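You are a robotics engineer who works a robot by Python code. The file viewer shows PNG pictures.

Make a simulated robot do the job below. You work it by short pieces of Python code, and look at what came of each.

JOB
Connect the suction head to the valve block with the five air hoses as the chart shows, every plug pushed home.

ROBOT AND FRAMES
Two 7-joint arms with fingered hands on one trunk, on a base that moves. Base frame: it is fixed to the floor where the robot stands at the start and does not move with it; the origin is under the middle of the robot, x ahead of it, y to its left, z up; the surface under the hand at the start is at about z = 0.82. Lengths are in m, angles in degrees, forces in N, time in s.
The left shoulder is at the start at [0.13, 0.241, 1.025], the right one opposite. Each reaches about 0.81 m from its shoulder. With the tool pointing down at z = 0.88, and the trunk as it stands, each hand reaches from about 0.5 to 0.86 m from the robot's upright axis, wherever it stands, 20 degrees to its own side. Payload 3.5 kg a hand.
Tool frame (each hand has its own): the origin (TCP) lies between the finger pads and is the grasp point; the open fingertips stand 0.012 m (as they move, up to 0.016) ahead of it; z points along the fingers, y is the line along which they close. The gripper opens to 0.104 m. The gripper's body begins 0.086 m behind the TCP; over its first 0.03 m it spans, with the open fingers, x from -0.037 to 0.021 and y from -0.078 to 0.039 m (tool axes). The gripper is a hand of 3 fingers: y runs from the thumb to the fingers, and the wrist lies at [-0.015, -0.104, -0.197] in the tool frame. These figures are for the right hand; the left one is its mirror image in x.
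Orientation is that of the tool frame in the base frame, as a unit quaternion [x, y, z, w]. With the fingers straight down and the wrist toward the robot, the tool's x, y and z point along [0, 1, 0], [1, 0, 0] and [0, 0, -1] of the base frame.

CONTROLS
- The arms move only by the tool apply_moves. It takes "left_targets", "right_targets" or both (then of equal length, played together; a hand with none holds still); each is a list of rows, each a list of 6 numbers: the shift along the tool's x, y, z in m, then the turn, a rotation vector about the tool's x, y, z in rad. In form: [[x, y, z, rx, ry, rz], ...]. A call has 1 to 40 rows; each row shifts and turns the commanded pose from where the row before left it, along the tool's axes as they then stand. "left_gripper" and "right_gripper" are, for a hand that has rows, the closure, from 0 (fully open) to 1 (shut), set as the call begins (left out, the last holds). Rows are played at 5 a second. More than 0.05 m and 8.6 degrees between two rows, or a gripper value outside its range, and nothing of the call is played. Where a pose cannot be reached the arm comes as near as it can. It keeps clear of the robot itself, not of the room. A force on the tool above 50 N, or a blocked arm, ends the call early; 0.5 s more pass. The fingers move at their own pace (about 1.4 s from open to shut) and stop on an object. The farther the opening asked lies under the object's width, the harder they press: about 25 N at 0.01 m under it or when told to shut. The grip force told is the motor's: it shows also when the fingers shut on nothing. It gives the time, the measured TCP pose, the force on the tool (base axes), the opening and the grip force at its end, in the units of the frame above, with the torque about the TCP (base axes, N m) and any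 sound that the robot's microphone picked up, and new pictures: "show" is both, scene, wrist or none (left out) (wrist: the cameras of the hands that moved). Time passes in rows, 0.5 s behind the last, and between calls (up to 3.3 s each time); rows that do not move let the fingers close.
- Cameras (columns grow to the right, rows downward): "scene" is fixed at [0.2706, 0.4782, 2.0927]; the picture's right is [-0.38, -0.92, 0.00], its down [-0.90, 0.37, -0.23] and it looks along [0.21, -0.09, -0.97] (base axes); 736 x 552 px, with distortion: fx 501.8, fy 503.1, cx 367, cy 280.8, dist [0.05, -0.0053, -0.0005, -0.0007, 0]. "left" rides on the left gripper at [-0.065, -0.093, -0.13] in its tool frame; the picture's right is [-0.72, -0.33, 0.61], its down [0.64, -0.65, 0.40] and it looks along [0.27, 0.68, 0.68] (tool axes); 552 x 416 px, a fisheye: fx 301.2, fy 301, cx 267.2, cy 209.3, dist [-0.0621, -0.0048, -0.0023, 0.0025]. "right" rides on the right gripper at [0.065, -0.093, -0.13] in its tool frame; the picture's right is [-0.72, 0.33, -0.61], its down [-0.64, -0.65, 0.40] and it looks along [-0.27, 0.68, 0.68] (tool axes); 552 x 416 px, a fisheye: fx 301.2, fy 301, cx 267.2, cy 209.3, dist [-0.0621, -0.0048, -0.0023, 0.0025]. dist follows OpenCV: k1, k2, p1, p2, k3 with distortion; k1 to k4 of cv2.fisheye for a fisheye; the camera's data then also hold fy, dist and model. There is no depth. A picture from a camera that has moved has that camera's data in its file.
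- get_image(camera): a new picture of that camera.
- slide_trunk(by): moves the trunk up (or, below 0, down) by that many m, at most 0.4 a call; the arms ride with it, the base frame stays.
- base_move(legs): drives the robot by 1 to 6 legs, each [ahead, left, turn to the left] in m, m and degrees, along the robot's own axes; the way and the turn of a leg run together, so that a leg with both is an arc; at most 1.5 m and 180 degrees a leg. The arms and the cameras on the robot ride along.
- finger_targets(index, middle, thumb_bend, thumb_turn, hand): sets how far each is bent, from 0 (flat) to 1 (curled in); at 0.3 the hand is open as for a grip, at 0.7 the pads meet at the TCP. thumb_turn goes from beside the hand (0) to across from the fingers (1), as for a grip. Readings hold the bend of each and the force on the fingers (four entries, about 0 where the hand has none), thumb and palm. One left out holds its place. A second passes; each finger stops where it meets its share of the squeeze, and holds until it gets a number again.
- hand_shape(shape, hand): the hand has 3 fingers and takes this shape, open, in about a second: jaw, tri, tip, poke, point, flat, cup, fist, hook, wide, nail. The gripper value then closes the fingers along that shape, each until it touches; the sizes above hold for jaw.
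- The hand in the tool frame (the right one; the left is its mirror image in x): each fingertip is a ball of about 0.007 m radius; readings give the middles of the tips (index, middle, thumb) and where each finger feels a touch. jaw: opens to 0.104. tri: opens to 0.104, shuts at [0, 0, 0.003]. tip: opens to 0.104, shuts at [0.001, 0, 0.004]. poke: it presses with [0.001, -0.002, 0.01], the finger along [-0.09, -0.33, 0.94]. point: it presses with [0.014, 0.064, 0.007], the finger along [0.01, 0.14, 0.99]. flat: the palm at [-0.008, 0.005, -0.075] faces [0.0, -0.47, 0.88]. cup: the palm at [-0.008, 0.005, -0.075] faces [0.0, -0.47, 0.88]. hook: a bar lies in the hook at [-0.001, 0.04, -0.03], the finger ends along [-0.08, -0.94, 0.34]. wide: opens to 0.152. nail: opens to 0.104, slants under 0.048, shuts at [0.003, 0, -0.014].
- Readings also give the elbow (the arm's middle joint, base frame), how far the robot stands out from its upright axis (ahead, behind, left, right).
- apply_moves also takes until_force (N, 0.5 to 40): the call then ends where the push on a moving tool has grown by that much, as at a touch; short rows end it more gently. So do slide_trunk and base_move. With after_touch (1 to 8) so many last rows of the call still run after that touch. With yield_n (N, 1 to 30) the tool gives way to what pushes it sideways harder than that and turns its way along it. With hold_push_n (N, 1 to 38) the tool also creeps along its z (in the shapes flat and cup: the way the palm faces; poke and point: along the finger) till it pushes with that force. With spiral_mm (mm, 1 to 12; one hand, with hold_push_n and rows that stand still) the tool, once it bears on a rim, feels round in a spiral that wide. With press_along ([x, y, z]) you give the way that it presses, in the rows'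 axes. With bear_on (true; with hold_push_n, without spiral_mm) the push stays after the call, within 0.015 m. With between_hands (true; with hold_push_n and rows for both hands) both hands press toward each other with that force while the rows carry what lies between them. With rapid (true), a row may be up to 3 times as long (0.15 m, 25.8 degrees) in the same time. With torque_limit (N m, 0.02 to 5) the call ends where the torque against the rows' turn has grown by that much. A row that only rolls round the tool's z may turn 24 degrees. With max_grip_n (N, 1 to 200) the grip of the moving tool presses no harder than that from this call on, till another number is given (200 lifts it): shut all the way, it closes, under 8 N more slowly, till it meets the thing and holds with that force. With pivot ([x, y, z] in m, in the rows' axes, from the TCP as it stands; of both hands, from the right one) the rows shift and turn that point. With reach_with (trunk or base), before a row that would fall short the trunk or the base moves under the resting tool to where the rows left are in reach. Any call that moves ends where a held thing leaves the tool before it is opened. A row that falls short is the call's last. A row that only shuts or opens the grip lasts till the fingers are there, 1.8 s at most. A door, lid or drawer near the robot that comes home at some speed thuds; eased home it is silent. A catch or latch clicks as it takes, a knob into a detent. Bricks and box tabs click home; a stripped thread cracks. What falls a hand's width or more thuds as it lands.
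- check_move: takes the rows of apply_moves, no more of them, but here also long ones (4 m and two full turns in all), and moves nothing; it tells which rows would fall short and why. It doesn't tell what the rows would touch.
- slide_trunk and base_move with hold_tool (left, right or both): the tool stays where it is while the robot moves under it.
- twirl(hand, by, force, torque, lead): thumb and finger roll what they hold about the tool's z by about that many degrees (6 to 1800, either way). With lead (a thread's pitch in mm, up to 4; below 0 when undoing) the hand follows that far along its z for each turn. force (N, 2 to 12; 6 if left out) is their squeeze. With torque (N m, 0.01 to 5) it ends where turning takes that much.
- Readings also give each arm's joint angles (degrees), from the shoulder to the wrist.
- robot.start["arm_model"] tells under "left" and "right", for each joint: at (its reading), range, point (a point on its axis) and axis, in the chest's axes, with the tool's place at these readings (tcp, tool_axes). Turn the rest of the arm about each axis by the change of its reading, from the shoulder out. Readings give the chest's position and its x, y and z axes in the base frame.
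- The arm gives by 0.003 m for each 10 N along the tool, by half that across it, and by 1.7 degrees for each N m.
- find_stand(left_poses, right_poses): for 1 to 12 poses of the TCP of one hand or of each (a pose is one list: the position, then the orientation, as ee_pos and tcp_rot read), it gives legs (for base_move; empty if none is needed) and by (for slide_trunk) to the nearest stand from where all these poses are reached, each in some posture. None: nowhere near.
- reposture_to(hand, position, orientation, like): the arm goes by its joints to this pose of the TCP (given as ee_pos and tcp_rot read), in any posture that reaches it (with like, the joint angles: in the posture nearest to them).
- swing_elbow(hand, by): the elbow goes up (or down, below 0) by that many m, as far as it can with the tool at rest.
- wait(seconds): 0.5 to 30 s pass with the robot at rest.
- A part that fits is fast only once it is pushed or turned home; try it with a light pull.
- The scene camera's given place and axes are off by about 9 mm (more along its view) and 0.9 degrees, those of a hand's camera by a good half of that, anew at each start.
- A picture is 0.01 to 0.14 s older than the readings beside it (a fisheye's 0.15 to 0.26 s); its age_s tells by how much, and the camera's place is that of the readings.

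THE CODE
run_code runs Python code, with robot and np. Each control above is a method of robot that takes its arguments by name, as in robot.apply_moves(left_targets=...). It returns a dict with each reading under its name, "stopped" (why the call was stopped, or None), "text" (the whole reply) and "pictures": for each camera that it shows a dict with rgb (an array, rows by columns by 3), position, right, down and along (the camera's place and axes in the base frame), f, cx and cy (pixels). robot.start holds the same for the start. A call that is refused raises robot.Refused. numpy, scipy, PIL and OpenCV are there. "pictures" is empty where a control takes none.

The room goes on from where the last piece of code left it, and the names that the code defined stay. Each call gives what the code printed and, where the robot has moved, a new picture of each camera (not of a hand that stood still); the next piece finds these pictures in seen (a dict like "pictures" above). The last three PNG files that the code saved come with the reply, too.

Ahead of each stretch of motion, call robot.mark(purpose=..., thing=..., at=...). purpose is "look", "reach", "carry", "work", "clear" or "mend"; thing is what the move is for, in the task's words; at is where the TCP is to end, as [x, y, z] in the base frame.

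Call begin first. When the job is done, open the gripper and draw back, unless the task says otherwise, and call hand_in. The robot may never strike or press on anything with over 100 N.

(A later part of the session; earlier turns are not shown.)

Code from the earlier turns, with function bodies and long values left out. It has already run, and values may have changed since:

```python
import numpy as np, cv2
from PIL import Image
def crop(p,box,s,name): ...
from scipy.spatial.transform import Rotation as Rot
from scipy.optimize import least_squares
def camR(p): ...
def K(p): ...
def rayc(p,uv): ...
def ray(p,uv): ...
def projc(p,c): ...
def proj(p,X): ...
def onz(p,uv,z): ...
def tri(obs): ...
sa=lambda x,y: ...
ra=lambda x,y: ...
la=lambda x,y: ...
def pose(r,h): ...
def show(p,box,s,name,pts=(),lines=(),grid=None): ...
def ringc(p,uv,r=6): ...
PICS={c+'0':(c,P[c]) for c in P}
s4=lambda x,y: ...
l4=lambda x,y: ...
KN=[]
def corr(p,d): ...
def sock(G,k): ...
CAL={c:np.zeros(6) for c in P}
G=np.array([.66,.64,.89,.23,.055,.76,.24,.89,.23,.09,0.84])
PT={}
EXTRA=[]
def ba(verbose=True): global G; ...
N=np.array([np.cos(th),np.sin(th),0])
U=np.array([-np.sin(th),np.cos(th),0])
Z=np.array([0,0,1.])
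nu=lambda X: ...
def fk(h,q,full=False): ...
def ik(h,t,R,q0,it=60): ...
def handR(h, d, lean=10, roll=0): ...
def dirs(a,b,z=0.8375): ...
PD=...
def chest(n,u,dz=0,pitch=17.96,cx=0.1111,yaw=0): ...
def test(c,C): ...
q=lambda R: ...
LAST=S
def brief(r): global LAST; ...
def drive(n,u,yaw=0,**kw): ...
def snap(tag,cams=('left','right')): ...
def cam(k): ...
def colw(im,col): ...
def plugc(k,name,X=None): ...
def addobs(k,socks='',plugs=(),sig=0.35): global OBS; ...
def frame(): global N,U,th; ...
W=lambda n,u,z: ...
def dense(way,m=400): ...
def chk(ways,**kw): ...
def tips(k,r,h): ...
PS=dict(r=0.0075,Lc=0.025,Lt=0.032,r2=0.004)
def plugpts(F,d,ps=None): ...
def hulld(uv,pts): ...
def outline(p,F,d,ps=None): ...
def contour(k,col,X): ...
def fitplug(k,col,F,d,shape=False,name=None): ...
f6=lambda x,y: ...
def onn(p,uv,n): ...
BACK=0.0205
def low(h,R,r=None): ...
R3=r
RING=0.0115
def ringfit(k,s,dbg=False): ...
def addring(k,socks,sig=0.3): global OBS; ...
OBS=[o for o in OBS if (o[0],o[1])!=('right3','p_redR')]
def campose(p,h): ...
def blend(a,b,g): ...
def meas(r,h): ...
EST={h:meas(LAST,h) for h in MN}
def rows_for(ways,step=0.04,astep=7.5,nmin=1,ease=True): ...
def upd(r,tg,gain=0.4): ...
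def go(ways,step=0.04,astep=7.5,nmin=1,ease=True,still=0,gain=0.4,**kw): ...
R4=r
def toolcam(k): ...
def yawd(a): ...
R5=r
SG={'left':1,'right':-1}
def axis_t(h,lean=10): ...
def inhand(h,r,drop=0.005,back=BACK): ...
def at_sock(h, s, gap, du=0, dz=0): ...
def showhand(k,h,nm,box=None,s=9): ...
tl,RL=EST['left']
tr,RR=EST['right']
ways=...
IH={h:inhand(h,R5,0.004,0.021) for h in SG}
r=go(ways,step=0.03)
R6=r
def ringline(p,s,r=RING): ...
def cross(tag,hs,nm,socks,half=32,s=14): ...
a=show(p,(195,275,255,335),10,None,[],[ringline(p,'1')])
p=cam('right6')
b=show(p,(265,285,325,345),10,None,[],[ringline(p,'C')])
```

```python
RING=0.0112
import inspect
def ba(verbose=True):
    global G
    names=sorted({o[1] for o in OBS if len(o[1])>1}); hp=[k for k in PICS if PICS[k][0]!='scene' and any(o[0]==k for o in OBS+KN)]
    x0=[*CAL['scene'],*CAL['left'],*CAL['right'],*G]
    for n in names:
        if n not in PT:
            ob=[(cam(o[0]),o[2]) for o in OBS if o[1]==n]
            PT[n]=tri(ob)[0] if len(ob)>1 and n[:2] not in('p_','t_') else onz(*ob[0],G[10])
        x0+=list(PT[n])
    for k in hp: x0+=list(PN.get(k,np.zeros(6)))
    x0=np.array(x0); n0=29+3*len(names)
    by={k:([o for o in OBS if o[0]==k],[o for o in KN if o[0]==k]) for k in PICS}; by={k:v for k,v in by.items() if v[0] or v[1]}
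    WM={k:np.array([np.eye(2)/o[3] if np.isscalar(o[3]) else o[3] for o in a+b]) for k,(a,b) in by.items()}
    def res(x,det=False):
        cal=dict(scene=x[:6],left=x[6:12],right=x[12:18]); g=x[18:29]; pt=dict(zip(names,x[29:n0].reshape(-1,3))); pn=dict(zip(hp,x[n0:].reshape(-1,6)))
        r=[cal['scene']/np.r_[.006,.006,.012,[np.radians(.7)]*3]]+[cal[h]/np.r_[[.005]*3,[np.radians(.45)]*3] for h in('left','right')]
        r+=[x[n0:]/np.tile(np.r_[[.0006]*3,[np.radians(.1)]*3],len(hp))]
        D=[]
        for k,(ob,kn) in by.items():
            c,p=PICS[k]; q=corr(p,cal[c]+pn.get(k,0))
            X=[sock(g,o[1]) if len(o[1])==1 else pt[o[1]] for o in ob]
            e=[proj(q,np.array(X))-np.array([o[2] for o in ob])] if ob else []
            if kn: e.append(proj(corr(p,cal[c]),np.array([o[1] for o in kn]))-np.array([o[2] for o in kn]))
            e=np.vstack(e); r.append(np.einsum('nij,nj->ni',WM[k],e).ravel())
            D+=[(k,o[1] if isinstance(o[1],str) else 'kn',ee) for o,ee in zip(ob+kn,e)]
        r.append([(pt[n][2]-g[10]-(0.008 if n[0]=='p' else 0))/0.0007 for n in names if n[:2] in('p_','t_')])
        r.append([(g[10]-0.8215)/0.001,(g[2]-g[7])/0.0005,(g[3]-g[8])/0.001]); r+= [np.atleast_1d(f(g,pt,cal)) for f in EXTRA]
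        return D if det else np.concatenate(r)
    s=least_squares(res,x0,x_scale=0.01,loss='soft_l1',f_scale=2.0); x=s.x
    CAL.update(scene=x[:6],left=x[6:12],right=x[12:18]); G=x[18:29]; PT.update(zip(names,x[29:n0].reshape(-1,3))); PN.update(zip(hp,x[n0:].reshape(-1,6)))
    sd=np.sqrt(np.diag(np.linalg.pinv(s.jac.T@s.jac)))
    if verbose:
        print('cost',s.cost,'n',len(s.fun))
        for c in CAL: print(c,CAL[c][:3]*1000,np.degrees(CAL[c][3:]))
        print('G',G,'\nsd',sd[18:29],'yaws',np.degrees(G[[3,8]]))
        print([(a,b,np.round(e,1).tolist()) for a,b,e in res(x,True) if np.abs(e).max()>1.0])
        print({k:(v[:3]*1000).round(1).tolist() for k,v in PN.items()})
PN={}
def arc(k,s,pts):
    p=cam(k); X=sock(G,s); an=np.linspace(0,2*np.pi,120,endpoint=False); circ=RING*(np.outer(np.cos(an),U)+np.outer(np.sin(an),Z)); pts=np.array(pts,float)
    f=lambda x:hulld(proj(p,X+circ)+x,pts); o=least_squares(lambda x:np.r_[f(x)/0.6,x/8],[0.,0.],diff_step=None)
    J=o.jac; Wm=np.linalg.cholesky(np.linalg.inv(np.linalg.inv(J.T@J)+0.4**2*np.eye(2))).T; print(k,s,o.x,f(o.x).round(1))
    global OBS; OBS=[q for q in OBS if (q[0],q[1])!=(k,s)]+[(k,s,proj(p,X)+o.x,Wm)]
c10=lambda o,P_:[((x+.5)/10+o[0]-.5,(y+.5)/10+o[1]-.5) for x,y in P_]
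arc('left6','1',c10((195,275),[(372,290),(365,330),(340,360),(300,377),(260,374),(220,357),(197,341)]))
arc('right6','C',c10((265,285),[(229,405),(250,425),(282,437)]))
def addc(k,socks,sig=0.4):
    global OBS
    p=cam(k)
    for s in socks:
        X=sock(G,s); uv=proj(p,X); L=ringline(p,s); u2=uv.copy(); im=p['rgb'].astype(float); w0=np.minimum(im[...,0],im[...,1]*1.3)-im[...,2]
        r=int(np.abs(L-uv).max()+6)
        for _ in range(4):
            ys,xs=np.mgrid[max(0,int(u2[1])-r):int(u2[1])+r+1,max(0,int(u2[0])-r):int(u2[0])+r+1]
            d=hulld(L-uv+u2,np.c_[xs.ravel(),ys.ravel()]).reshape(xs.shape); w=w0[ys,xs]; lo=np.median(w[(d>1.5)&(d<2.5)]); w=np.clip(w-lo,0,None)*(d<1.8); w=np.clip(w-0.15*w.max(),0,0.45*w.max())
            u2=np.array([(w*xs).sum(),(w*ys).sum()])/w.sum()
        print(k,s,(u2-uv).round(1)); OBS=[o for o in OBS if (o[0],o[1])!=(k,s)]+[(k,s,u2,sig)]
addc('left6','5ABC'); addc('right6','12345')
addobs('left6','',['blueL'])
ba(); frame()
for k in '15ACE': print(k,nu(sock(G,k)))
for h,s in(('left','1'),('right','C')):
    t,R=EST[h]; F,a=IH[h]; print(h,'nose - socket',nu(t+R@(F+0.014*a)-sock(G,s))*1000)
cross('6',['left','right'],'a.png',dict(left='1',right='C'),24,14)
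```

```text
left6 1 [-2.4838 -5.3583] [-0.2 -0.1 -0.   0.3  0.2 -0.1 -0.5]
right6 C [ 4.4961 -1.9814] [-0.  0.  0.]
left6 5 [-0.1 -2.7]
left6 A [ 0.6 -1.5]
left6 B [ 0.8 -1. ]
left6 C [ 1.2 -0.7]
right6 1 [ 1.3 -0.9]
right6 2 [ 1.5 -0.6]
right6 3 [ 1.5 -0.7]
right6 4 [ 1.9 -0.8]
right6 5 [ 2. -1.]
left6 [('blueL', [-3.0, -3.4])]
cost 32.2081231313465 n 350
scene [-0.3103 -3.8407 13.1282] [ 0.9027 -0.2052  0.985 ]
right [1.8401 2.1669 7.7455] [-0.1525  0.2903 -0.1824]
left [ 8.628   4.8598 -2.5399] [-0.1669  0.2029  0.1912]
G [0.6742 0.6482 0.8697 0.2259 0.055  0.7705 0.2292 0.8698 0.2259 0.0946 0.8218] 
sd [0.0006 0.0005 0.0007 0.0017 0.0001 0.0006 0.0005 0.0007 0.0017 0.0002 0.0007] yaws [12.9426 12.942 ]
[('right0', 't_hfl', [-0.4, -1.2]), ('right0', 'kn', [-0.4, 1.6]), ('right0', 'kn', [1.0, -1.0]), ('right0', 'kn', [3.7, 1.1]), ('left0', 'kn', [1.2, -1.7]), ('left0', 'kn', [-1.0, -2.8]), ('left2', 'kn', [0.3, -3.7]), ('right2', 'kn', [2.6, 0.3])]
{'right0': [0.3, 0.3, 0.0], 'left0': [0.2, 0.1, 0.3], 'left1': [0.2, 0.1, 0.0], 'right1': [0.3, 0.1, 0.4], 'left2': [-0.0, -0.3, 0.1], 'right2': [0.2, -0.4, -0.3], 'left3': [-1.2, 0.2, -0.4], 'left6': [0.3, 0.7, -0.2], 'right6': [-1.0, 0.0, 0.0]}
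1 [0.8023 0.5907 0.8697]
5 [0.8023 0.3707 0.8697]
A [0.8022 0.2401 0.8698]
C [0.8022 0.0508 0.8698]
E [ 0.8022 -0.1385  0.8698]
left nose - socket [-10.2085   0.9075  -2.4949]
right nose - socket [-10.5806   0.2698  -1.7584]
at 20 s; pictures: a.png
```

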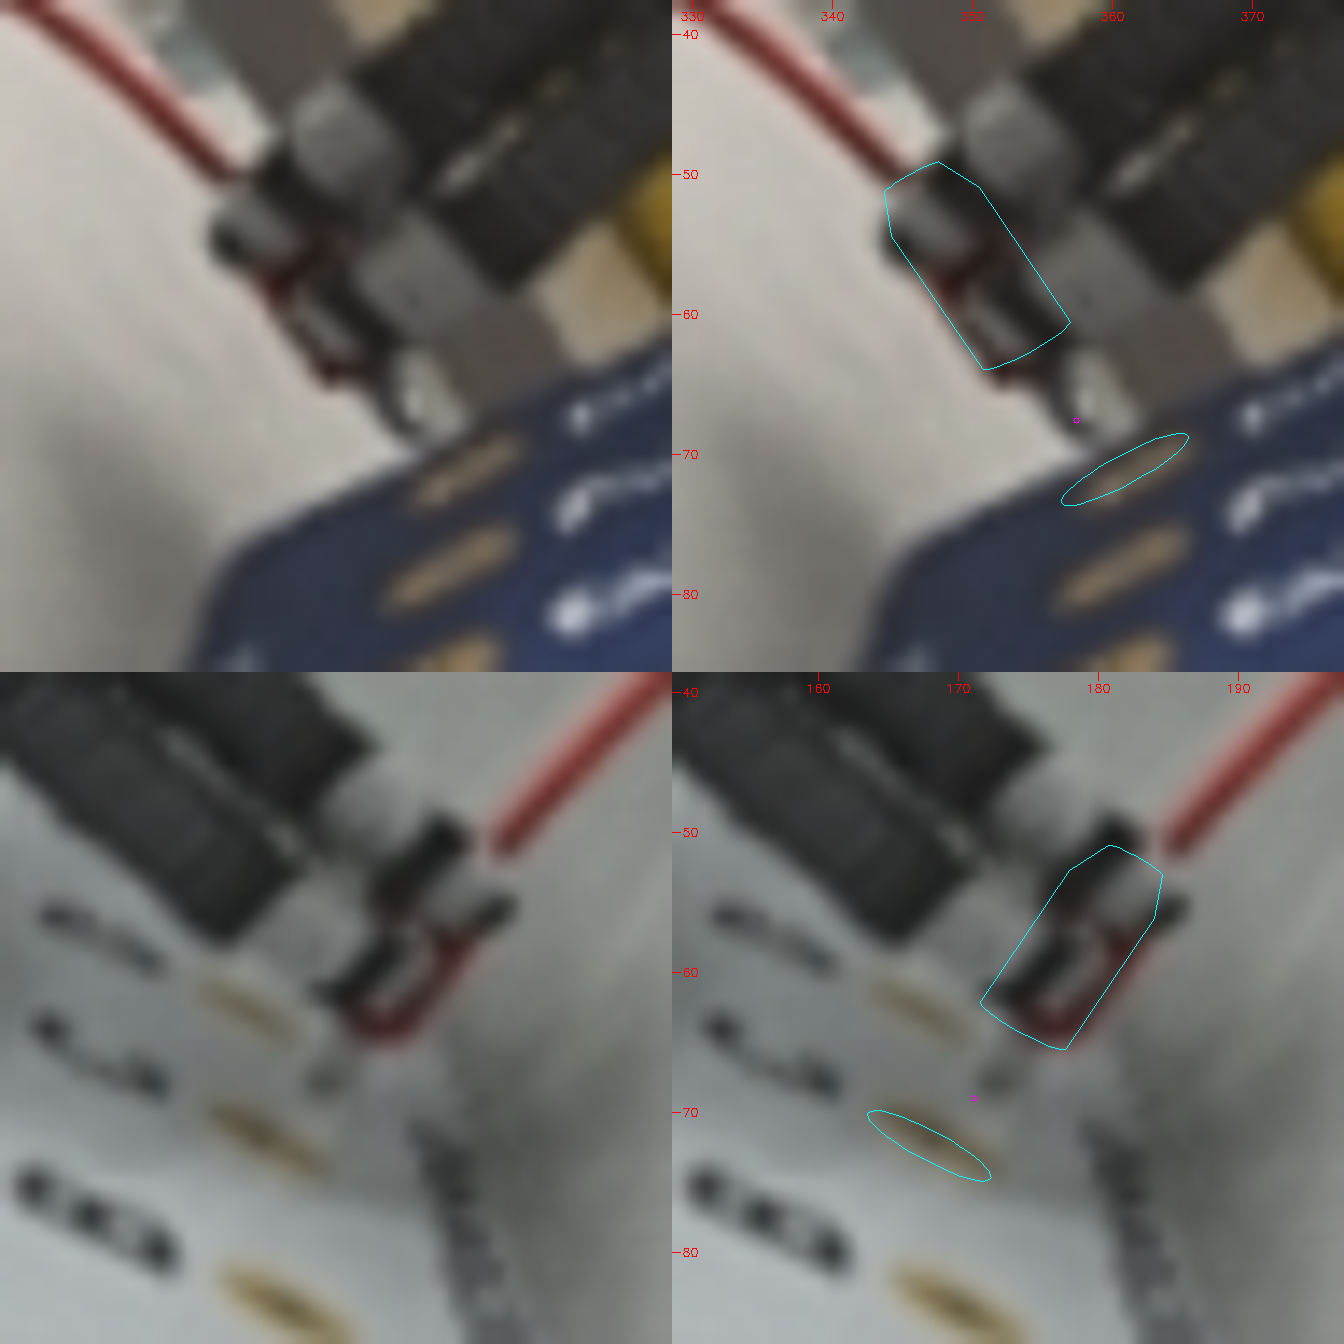

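```python
def state(h,s,r=None):
    t,R=EST[h]; F,a=IH[h]; r=r or LAST
    print('  ',h,'front - socket (mm)',(nu(t+R@F-sock(G,s))*1000).round(1),'F',nu(np.array(r[h+'_wrist_force'])).round(1),'M',nu(np.array(r[h+'_moment'])).round(2),'tips',r[h+'_fingertips'],r[h+'_finger forces'])
robot.mark(purpose='carry',thing='red hose',at=at_sock('left','1',0.018)[0].tolist())
r=go({'left':[at_sock('left','1',0.018,dz=0.0003)],'right':[at_sock('right','C',0.018,dz=0.0005)]},nmin=2)
robot.mark(purpose='work',thing='red plug into valve port 1',at=at_sock('left','1',0.0)[0].tolist())
r=go({'left':[at_sock('left','1',-0.001,dz=0.0003)]},step=0.002,ease=False,until_force=7)
state('left','1'); snap('7')
```

```text
t 20.3 stopped: None | base [0.0612, 0.274, 13.3] trunk [-0.125, 0.629]
  left nuz [0.7647 0.5911 0.8732] F [ 0.1  0.1 -0.5] w 0.0119 g 17.4 q [-61, 132, 77, 56, 135, -78, -90] elb [0.46 0.7  1.06]
  right nuz [0.762  0.0523 0.8733] F [-0.1  0.6 -0.1] w 0.0103 g 17.2 q [108, 42, -82, 74, 116, -71, -65] elb [ 0.49 -0.17  1.03]
  > left joints allow a turn about the tool's z of: [20.0, -200.0]
  > right joints allow a turn about the tool's z of: [230.0, -70.0]
  err left [ 0.8  0.5 -1.1] [ 0.13 -0.    0.01] ff [8.9, 5.7, 0.1, 0.1, 15.5, 0.1]
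  err right [-0.9  0.1 -1.6] [-0.11 -0.27 -0.08] ff [8.0, 6.3, 0.0, 0.0, 14.8, 0.0]
t 21.7 stopped: stopped in row 4 (left hand): the force on the tool changed by as much as was asked; the commanded pose now lies on the row's line, as far along as the tool got | base [0.0612, 0.274, 13.3] trunk [-0.128, 0.626]
  left nuz [0.7653 0.5901 0.8748] F [-4.8 -2.5  0. ] w 0.0114 g 24.3 q [-61, 132, 77, 55, 136, -79, -91] elb [0.47 0.7  1.07]
  right nuz [0.7616 0.0536 0.8739] F [ 0.6 -0.1 -0.5] w 0.0104 g 17.7 q [108, 42, -82, 74, 116, -71, -65] elb [ 0.49 -0.17  1.03]
  > left joints allow a turn about the tool's z of: [20.0, -190.0]
  > stopped in row 4 (left hand): the force on the tool changed by as much as was asked; the commanded pose now lies on the row's line, as far along as the tool got
  est left [0.7653 0.5903 0.8745]
   left front - socket (mm) [-16.   -0.9   0.7] F [-4.8 -2.5  0. ] M [-0.02 -0.01 -0.07] tips [[-0.0032, 0.013, 0.0029], [0.0103, 0.012, 0.0024], [0.0004, -0.012, 0.0031]] [18.2, 7.9, 0.1, 0.1, 21.2, 0.0]
at 22 s; pictures: scene, right, left
```

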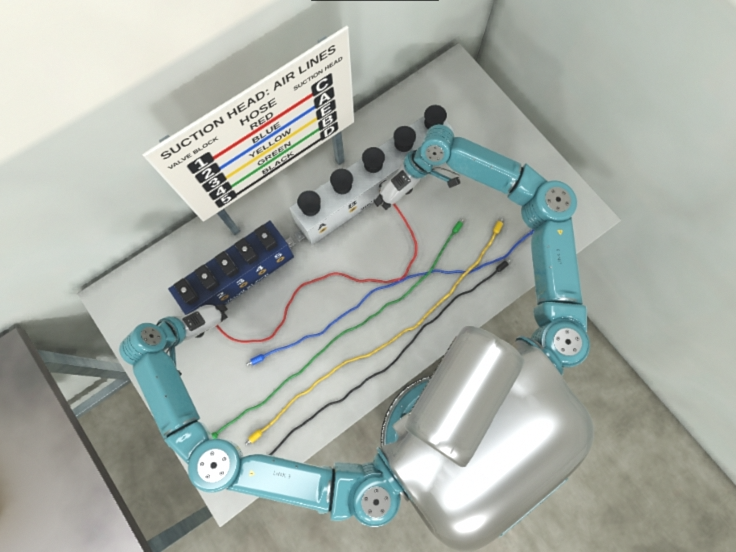

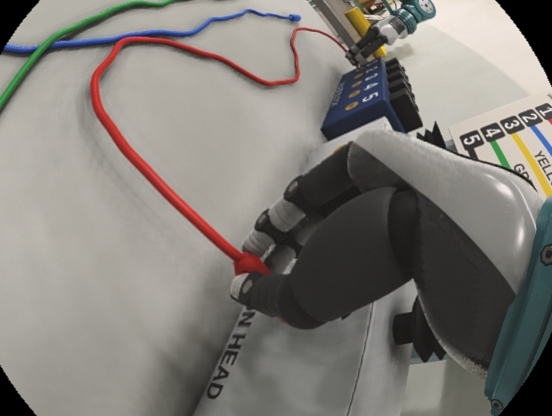

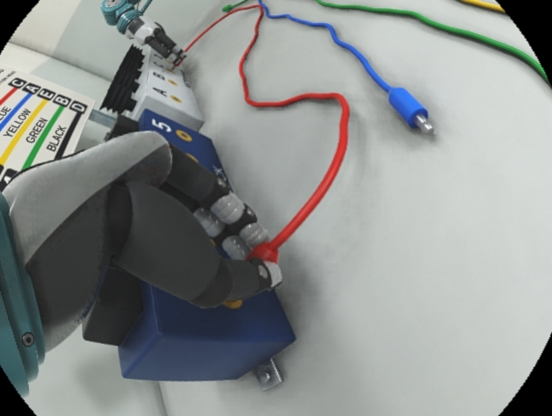

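```python
cross('7',['left','right'],'a.png',dict(left='1',right='C'),24,14)
p=cam('left7'); a=show(p,(205,270,265,330),10,None,[],[ringline(p,'1')])
p=cam('right7'); b=show(p,(255,285,315,345),10,None,[],[ringline(p,'C')])
Image.fromarray(np.hstack([a,b])).save('c.png')
Image.fromarray(np.hstack([showhand('left6','left',None,(225,220,305,300),8),showhand('left7','left',None,(225,220,305,300),8)])).save('b.png')
```

```text
at 22 s; pictures: a.png, c.png, b.png
```

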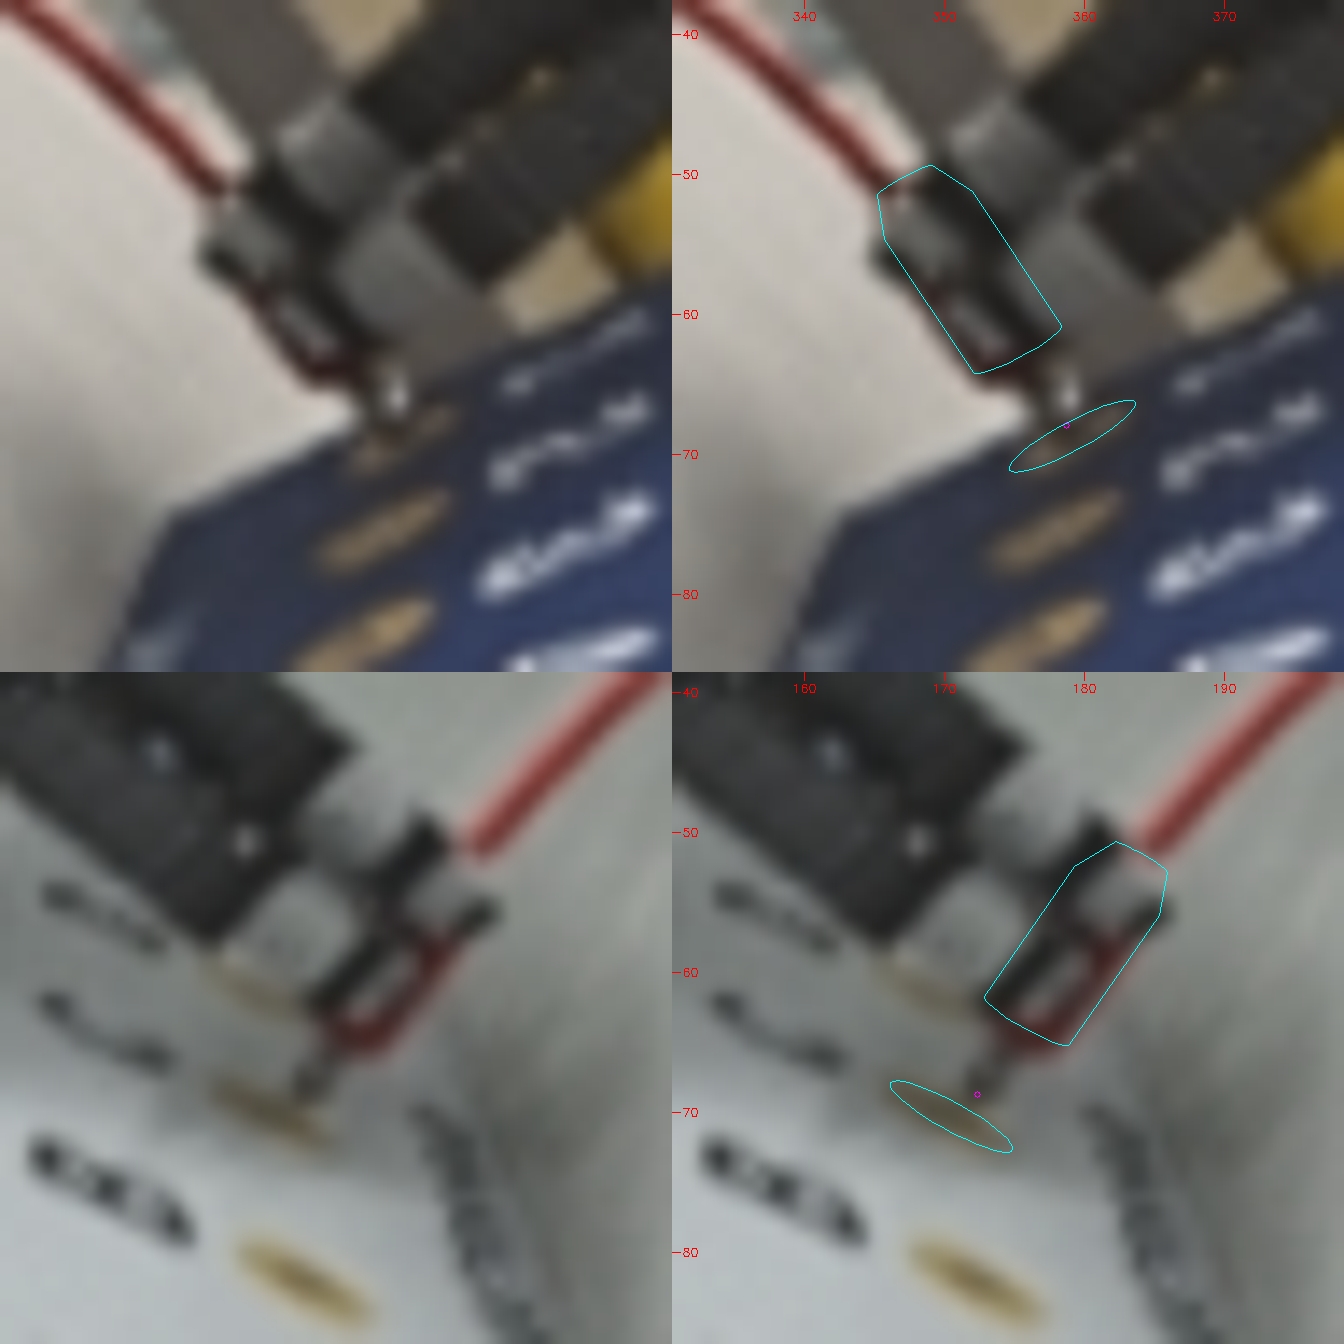

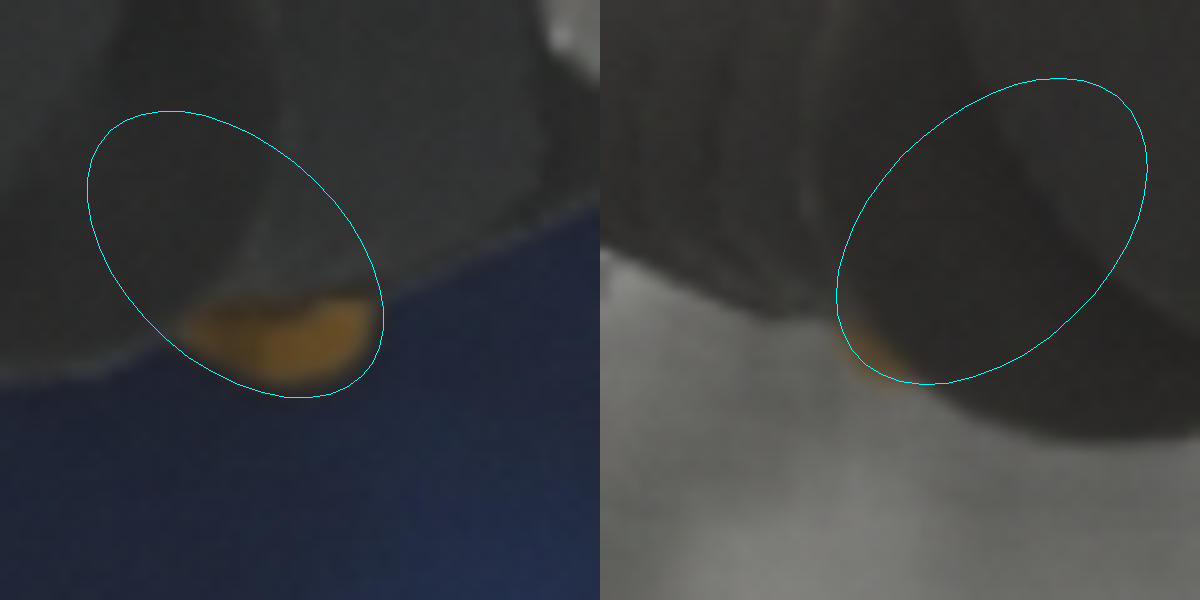

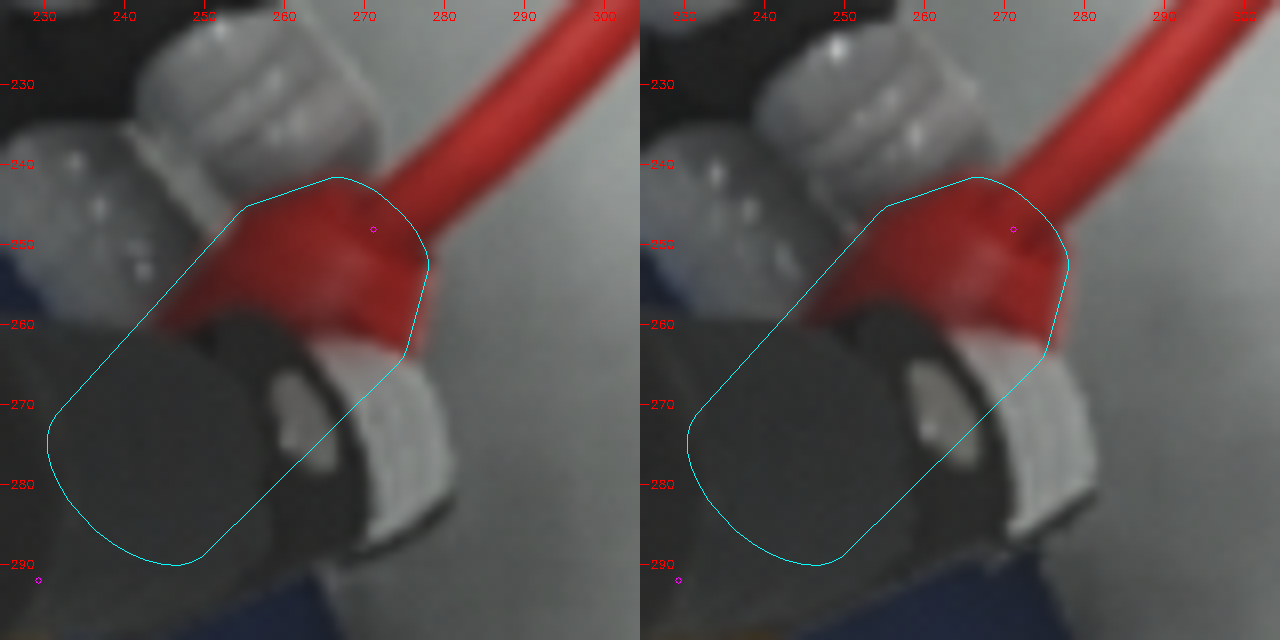

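```python
def feel(h,push=15,sp=4,n=5):
    a=EST[h][1].T@N
    r=brief(robot.apply_moves(**{h+'_targets':[[0.]*6]*n},hold_push_n=push,spiral_mm=sp,press_along=a.tolist())); upd(r,{h:None}); return r
r=feel('left'); state('left','1'); snap('8')
cross('8',['left'],'a.png',dict(left='1',right='C'),24,14)
```

```text
t 29.6 stopped: stopped in row 5 (right hand): the held thing left the tool; the commanded pose is now the measured one | base [0.0612, 0.274, 13.3] trunk [-0.128, 0.626]
  left nuz [0.7638 0.5923 0.873 ] F [ 0.1 -0.  -0.7] w 0.0115 g 17.8 q [-60, 131, 76, 59, 134, -76, -87] elb [0.46 0.71 1.07]
  right nuz [0.762  0.0539 0.8738] F [-0.1  0.4 -0.2] w 0.0 g 13.3 q [108, 42, -82, 74, 116, -71, -65] elb [ 0.49 -0.17  1.03]
  > left joints allow a turn about the tool's z of: [30.0, -190.0]
  > the left tool went since the first touch: [-0.0016, 0.001, -0.0007]
  > stopped in row 5 (right hand): the held thing left the tool; the commanded pose is now the measured one
  est left [0.7636 0.5922 0.873 ]
   left front - socket (mm) [-17.7   2.1  -0.9] F [ 0.1 -0.  -0.7] M [ 0.02 -0.01  0.01] tips [[-0.007, 0.0108, 0.0033], [0.0108, 0.0127, 0.0032], [0.0014, -0.0117, 0.0029]] [9.9, 5.0, 0.0, 0.0, 15.2, 0.0]
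at 30 s; pictures: scene, right, a.png
```

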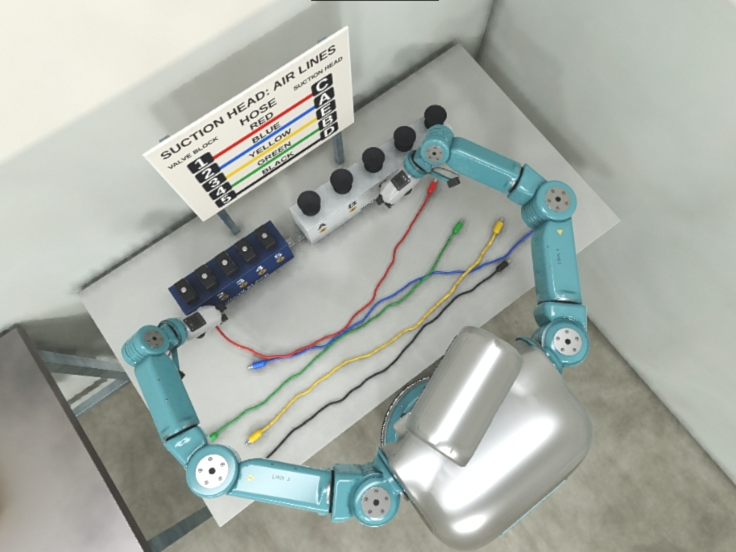

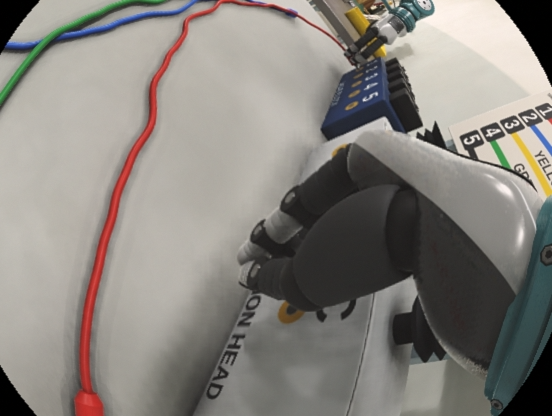

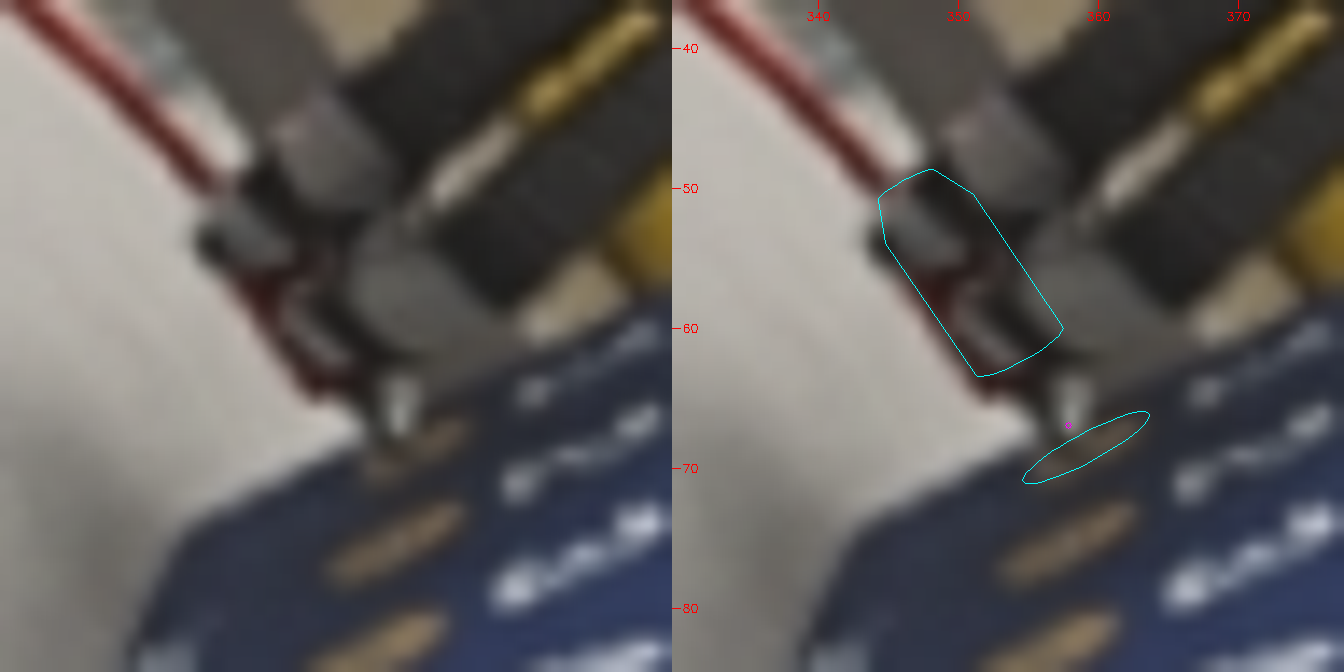

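```python
R8=LAST
Image.fromarray(np.hstack([showhand('left5','left',None,(215,220,305,330),5),showhand('left7','left',None,(215,220,305,330),5),showhand('left8','left',None,(215,220,305,330),5)])).save('a.png')
Image.fromarray(np.hstack([showhand('right5','right',None,(220,225,300,305),6),showhand('right6','right',None,(220,225,300,305),6),showhand('right7','right',None,(220,225,300,305),6)])).save('b.png')
p=cam('left8'); a=show(p,(200,270,260,330),10,None,[],[ringline(p,'1')])
p=cam('right8'); b=show(p,(260,280,320,340),10,None,[],[ringline(p,'C')])
Image.fromarray(np.hstack([a,b])).save('c.png')
print(R8['text'])
```

```text
time: 29.6
left_ee_pos: [0.6117, 0.7483, 0.873]
left_tcp_rot: [0.987, 0.135, 0.081, -0.017]
left_wrist_force: [0.1, 0.0, -0.7]
left_mean force: [-6.55, -1.64, 0.53]
left_moment: [0.02, -0.01, 0.01]
left_width: 0.0115
left_grasp_force: 17.8
left_shape: jaw
left_bend: [0.68, 0.66, 0.66, 1.0]
left_finger forces: [9.9, 5.0, 0.0, 0.0, 15.2, 0.0]
left_fingertips: [[-0.007, 0.0108, 0.0033], [0.0108, 0.0127, 0.0032], [0.0014, -0.0117, 0.0029]]
left_touch: [[-0.0055, 0.0068, 0.0038], [0.0107, 0.0087, 0.0051], [0.0001, -0.0075, 0.0041]]
left_joint angles: [-60.1, 130.8, 75.8, 58.7, 134.4, -75.8, -86.9]
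left_elbow: [0.2896, 0.7909, 1.0672]
right_ee_pos: [0.7306, 0.2232, 0.8738]
right_tcp_rot: [-0.112, 0.99, 0.009, 0.089]
right_wrist_force: [-0.2, 0.4, -0.2]
right_mean force: [0.16, -0.22, -0.11]
right_moment: [-0.01, 0.02, -0.01]
right_width: 0.0
right_grasp_force: 13.3
right_shape: jaw
right_bend: [0.7, 0.71, 0.7, 1.0]
right_finger forces: [0.1, 0.0, 0.1, 0.1, 0.0, 0.0]
right_fingertips: [[0.0061, 0.0054, 0.0043], [-0.011, 0.0039, 0.0042], [0.0, -0.0075, 0.0031]]
right_joint angles: [108.1, 42.5, -82.1, 73.6, 115.6, -71.3, -64.8]
right_elbow: [0.5141, -0.0543, 1.0334]
left joints allow a turn about the tool's z of: [30.0, -190.0]
the left tool went since the first touch: [-0.0016, 0.001, -0.0007]
trunk travel left (down, up): [-0.128, 0.626]
robot x, y, heading: [0.0612, 0.274, 13.3]
stands out: [0.679, 0.24, 0.518, 0.491]
chest position: [0.1676, 0.2978, 1.034]
chest axes: [[0.9274, 0.2173, -0.3045], [-0.2282, 0.9736, 0.0], [0.2965, 0.0695, 0.9525]]
stopped in row 5 (right hand): the held thing left the tool; the commanded pose is now the measured one
at 30 s; pictures: a.png, b.png, c.png
```

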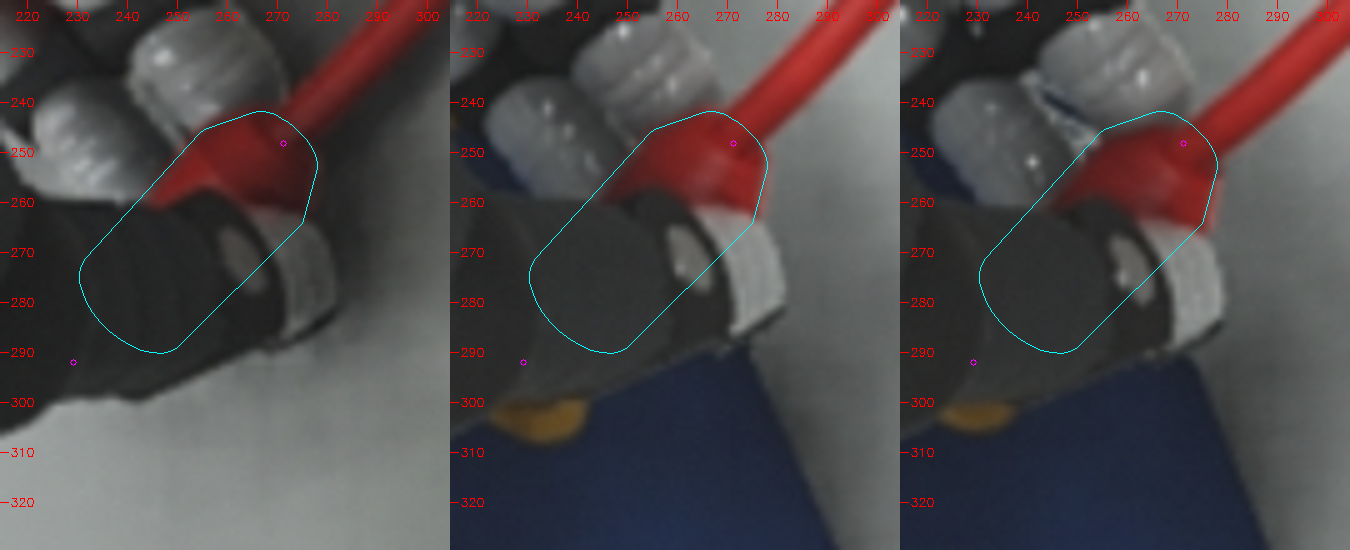

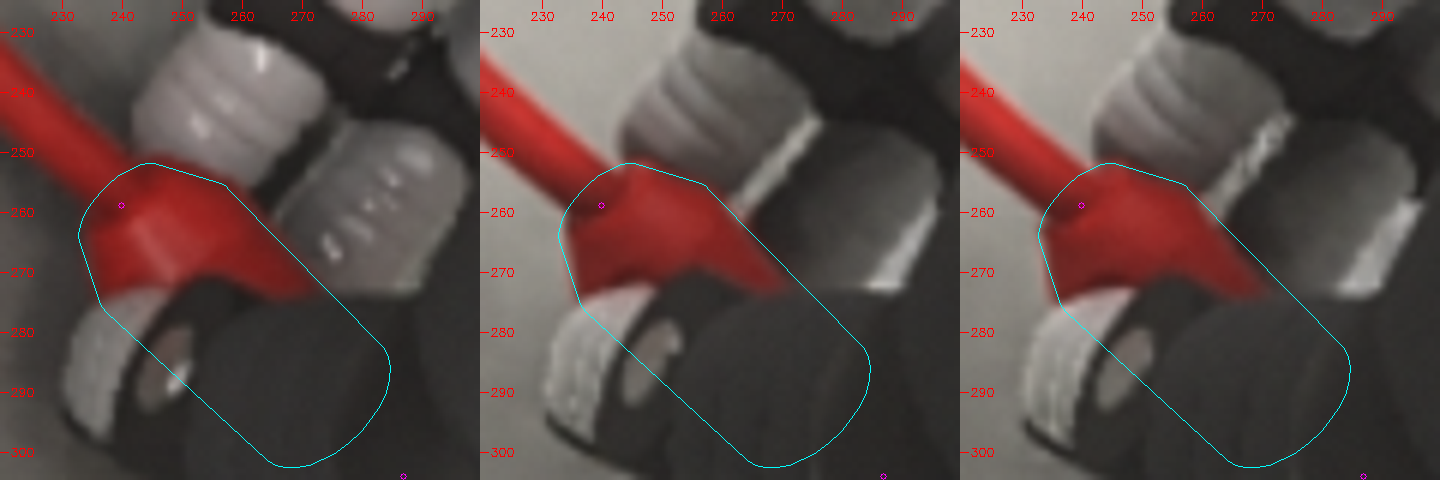

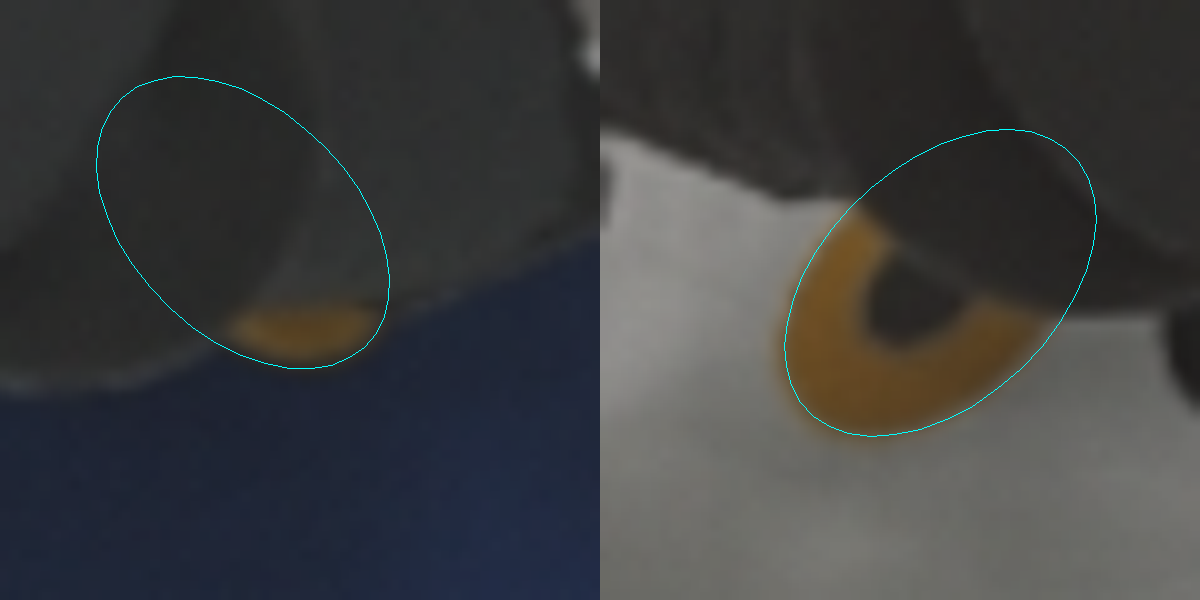

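```python
for nm,r in(('5',R5),('6',R6),('8',R8)):
    for h in SG:
        if h+'_touch' in r: print(nm,h,'touch',r[h+'_touch'],'tips',r[h+'_fingertips'],r[h+'_bend'],r[h+'_width'])
print(R4.get('left_touch'),R3.get('left_touch'))
c10=lambda o,P_:[((x+.5)/10+o[0]-.5,(y+.5)/10+o[1]-.5) for x,y in P_]
arc('right8','C',c10((260,280),[(222,235),(195,280),(182,335),(195,395),(235,432),(290,437),(350,415),(400,378),(435,338)]))
arc('left8','1',c10((200,270),[(236,333),(265,351),(305,360),(345,350),(372,325)]))
arc('left7','1',c10((205,270),[(190,335),(225,362),(280,382),(325,374),(358,345),(372,310)]))
addc('right8','12345'); addc('left8','5AB'); addc('left7','5AB')
ba(); frame()
for k in '15ACE': print(k,nu(sock(G,k)))
state('left','1',R8)
p=cam('right8'); show(p,(335,35,385,85),24,'a.png',grid=5)
```

```text
5 left touch [[-0.0054, 0.0107, 0.0056], [0.0111, 0.0081, 0.0037], [0.0001, -0.008, 0.0024]] tips [[-0.0058, 0.0126, 0.004], [0.011, 0.0122, 0.003], [-0.001, -0.0117, 0.003]] [0.66, 0.66, 0.66, 1.0] 0.012
5 right touch [[0.0041, 0.0062, 0.004], [-0.0105, 0.0071, 0.0051], [-0.0002, -0.0088, 0.003]] tips [[0.0063, 0.0108, 0.0039], [-0.011, 0.0098, 0.0031], [0.0016, -0.0135, 0.0013]] [0.67, 0.68, 0.64, 1.0] 0.0113
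6 left touch [[-0.0056, 0.0093, 0.0036], [0.0101, 0.0083, 0.0042], [0.0006, -0.0075, 0.0038]] tips [[-0.0058, 0.0126, 0.004], [0.011, 0.0122, 0.003], [0.0004, -0.012, 0.0031]] [0.66, 0.66, 0.66, 1.0] 0.0119
6 right touch [[0.0034, 0.0074, 0.0041], [-0.0104, 0.0047, 0.0051], [0.0005, -0.0099, 0.0043]] tips [[0.0048, 0.011, 0.0034], [-0.011, 0.0098, 0.0031], [0.0001, -0.0136, 0.0032]] [0.68, 0.69, 0.64, 1.0] 0.0101
8 left touch [[-0.0055, 0.0068, 0.0038], [0.0107, 0.0087, 0.0051], [0.0001, -0.0075, 0.0041]] tips [[-0.007, 0.0108, 0.0033], [0.0108, 0.0127, 0.0032], [0.0014, -0.0117, 0.0029]] [0.68, 0.66, 0.66, 1.0] 0.0115
None [None, [0.011, 0.0728, -0.0122], None]
right8 C [-0.8349  0.3795] [ 0.2  0.2 -0.1 -0.4  0.1  0.3  0.2 -0.1 -0.3]
left8 1 [ 0.5314 -0.8138] [-0.5  0.1  0.4  0.1 -0.3]
left7 1 [-0.6297 -1.6063] [-0.6  0.   0.5  0.1 -0.3 -0.1]
right8 1 [ 0.2 -0.4]
right8 2 [ 0.3 -0. ]
right8 3 [0.1 0.1]
right8 4 [0.  0.3]
right8 5 [0.1 0.3]
left8 5 [ 0.2 -0.2]
left8 A [ 0.2 -0.1]
left8 B [ 0.2 -0. ]
left7 5 [-0.7 -0.4]
left7 A [-0.7 -0.2]
left7 B [-0.5  0. ]
cost 34.94839822729537 n 396
scene [-0.4553 -3.8488 13.2291] [ 0.8998 -0.1863  0.9668]
right [2.0246 2.0384 7.6702] [-0.1722  0.2659 -0.2269]
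left [ 8.7231  4.9397 -2.723 ] [-0.1593  0.2242  0.1917]
G [0.6739 0.6479 0.8697 0.2266 0.055  0.7703 0.2291 0.8698 0.2264 0.0946 0.8219] 
sd [0.0005 0.0005 0.0006 0.0015 0.0001 0.0005 0.0005 0.0007 0.0015 0.0001 0.0007] yaws [12.9847 12.9729]
[('scene0', 'kn', [-1.0, -0.2]), ('right0', 't_hfl', [-0.4, -1.2]), ('right0', 'kn', [-0.5, 1.7]), ('right0', 'kn', [3.3, 1.1]), ('left0', 'kn', [1.0, -1.7]), ('left0', 'kn', [-1.3, -3.1]), ('left2', 'kn', [-0.0, -4.0]), ('right2', 'kn', [2.3, 0.4]), ('right6', 'C', [-1.0, -0.2])]
{'right0': [0.4, 0.3, 0.0], 'left0': [0.2, 0.1, 0.4], 'left1': [0.3, 0.0, 0.1], 'right1': [0.3, 0.1, 0.4], 'left2': [-0.0, -0.3, 0.1], 'right2': [0.2, -0.3, -0.3], 'left3': [-1.2, 0.2, -0.5], 'left6': [0.3, 0.3, -0.0], 'right6': [-1.2, 0.1, -0.1], 'left7': [0.3, 0.3, -0.2], 'left8': [-0.2, 0.0, -0.1], 'right8': [0.2, -0.2, -0.0]}
1 [0.8022 0.59   0.8697]
5 [0.8022 0.37   0.8697]
A [0.8021 0.2395 0.8698]
C [0.8021 0.0502 0.8698]
E [ 0.8021 -0.1391  0.8698]
   left front - socket (mm) [-17.3   2.3  -0.9] F [ 0.1 -0.  -0.7] M [ 0.02 -0.01  0.01] tips [[-0.007, 0.0108, 0.0033], [0.0108, 0.0127, 0.0032], [0.0014, -0.0117, 0.0029]] [9.9, 5.0, 0.0, 0.0, 15.2, 0.0]
at 30 s; pictures: a.png
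```

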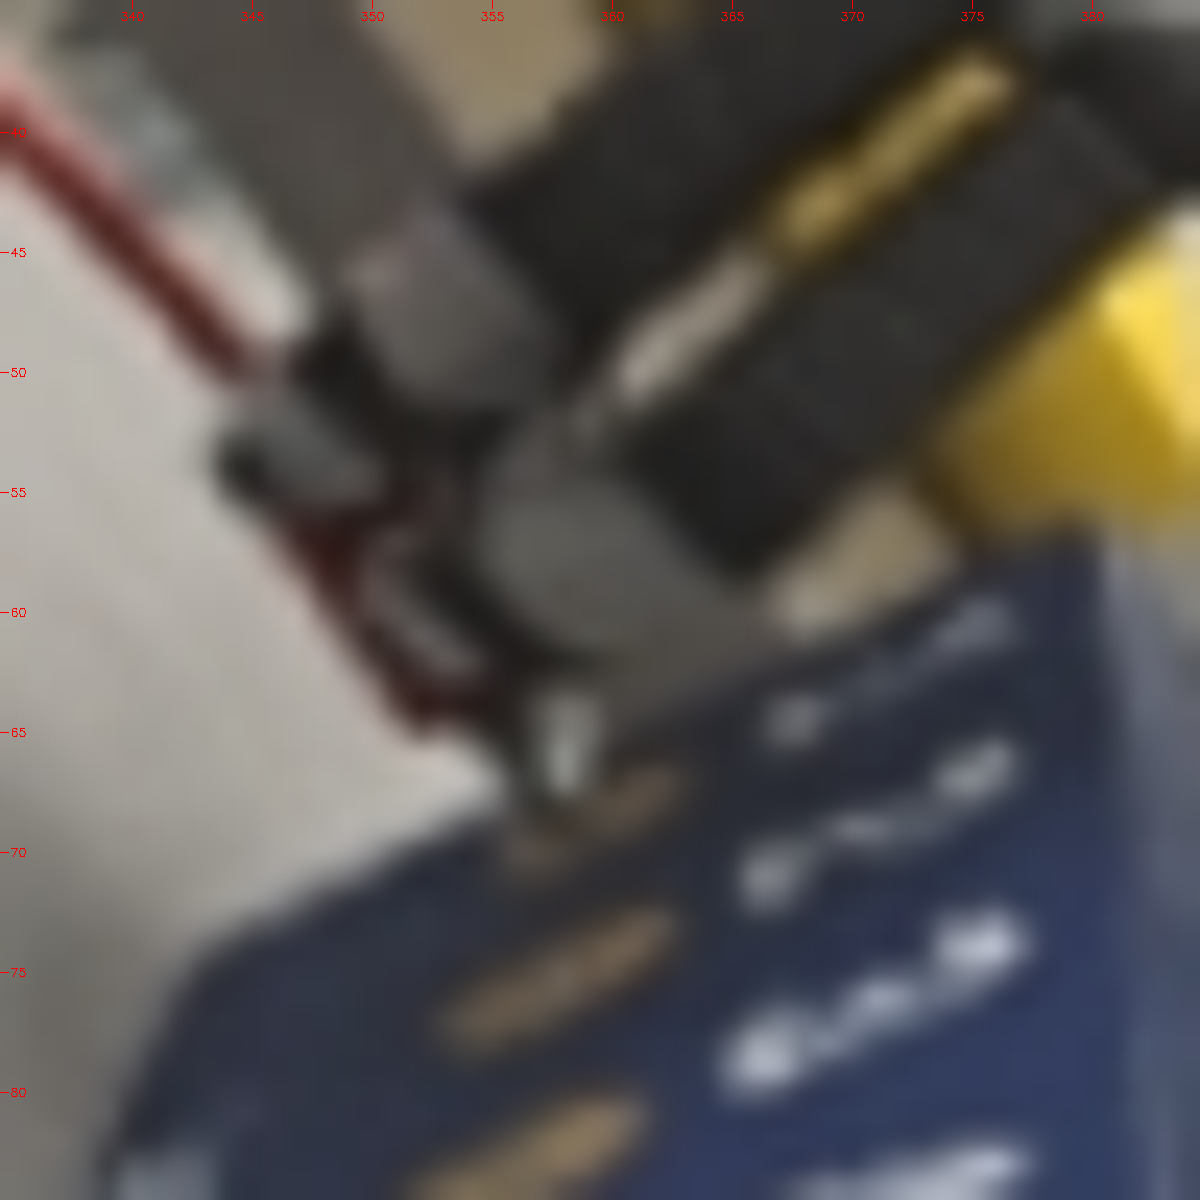

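```python
p=cam('left7'); F,d=fitplug('left7','blue',PT['p_blueL']+0.015*PD['blueL'],PD['blueL'])
uv=proj(p,F).astype(int); a=np.cross(d,Z)
an=np.linspace(0,2*np.pi,40); 
show(p,(uv[0]-40,uv[1]-35,uv[0]+30,uv[1]+25),16,'a.png',[],[],grid=5)
show(p,(uv[0]-40,uv[1]-35,uv[0]+30,uv[1]+25),16,'b.png',[],[outline(p,F,d),outline(p,F+d*0.015,d,dict(r=0.004,r2=0.004,Lc=0.01,Lt=0.015))],grid=5)
show(cam('left8'),(0,0,552,416),2.4,'c.png')
```

```text
left7 blue front [0.639  0.5717 0.8294] yaw 80.2 rms 0.42 163
at 30 s; pictures: a.png, b.png, c.png
```

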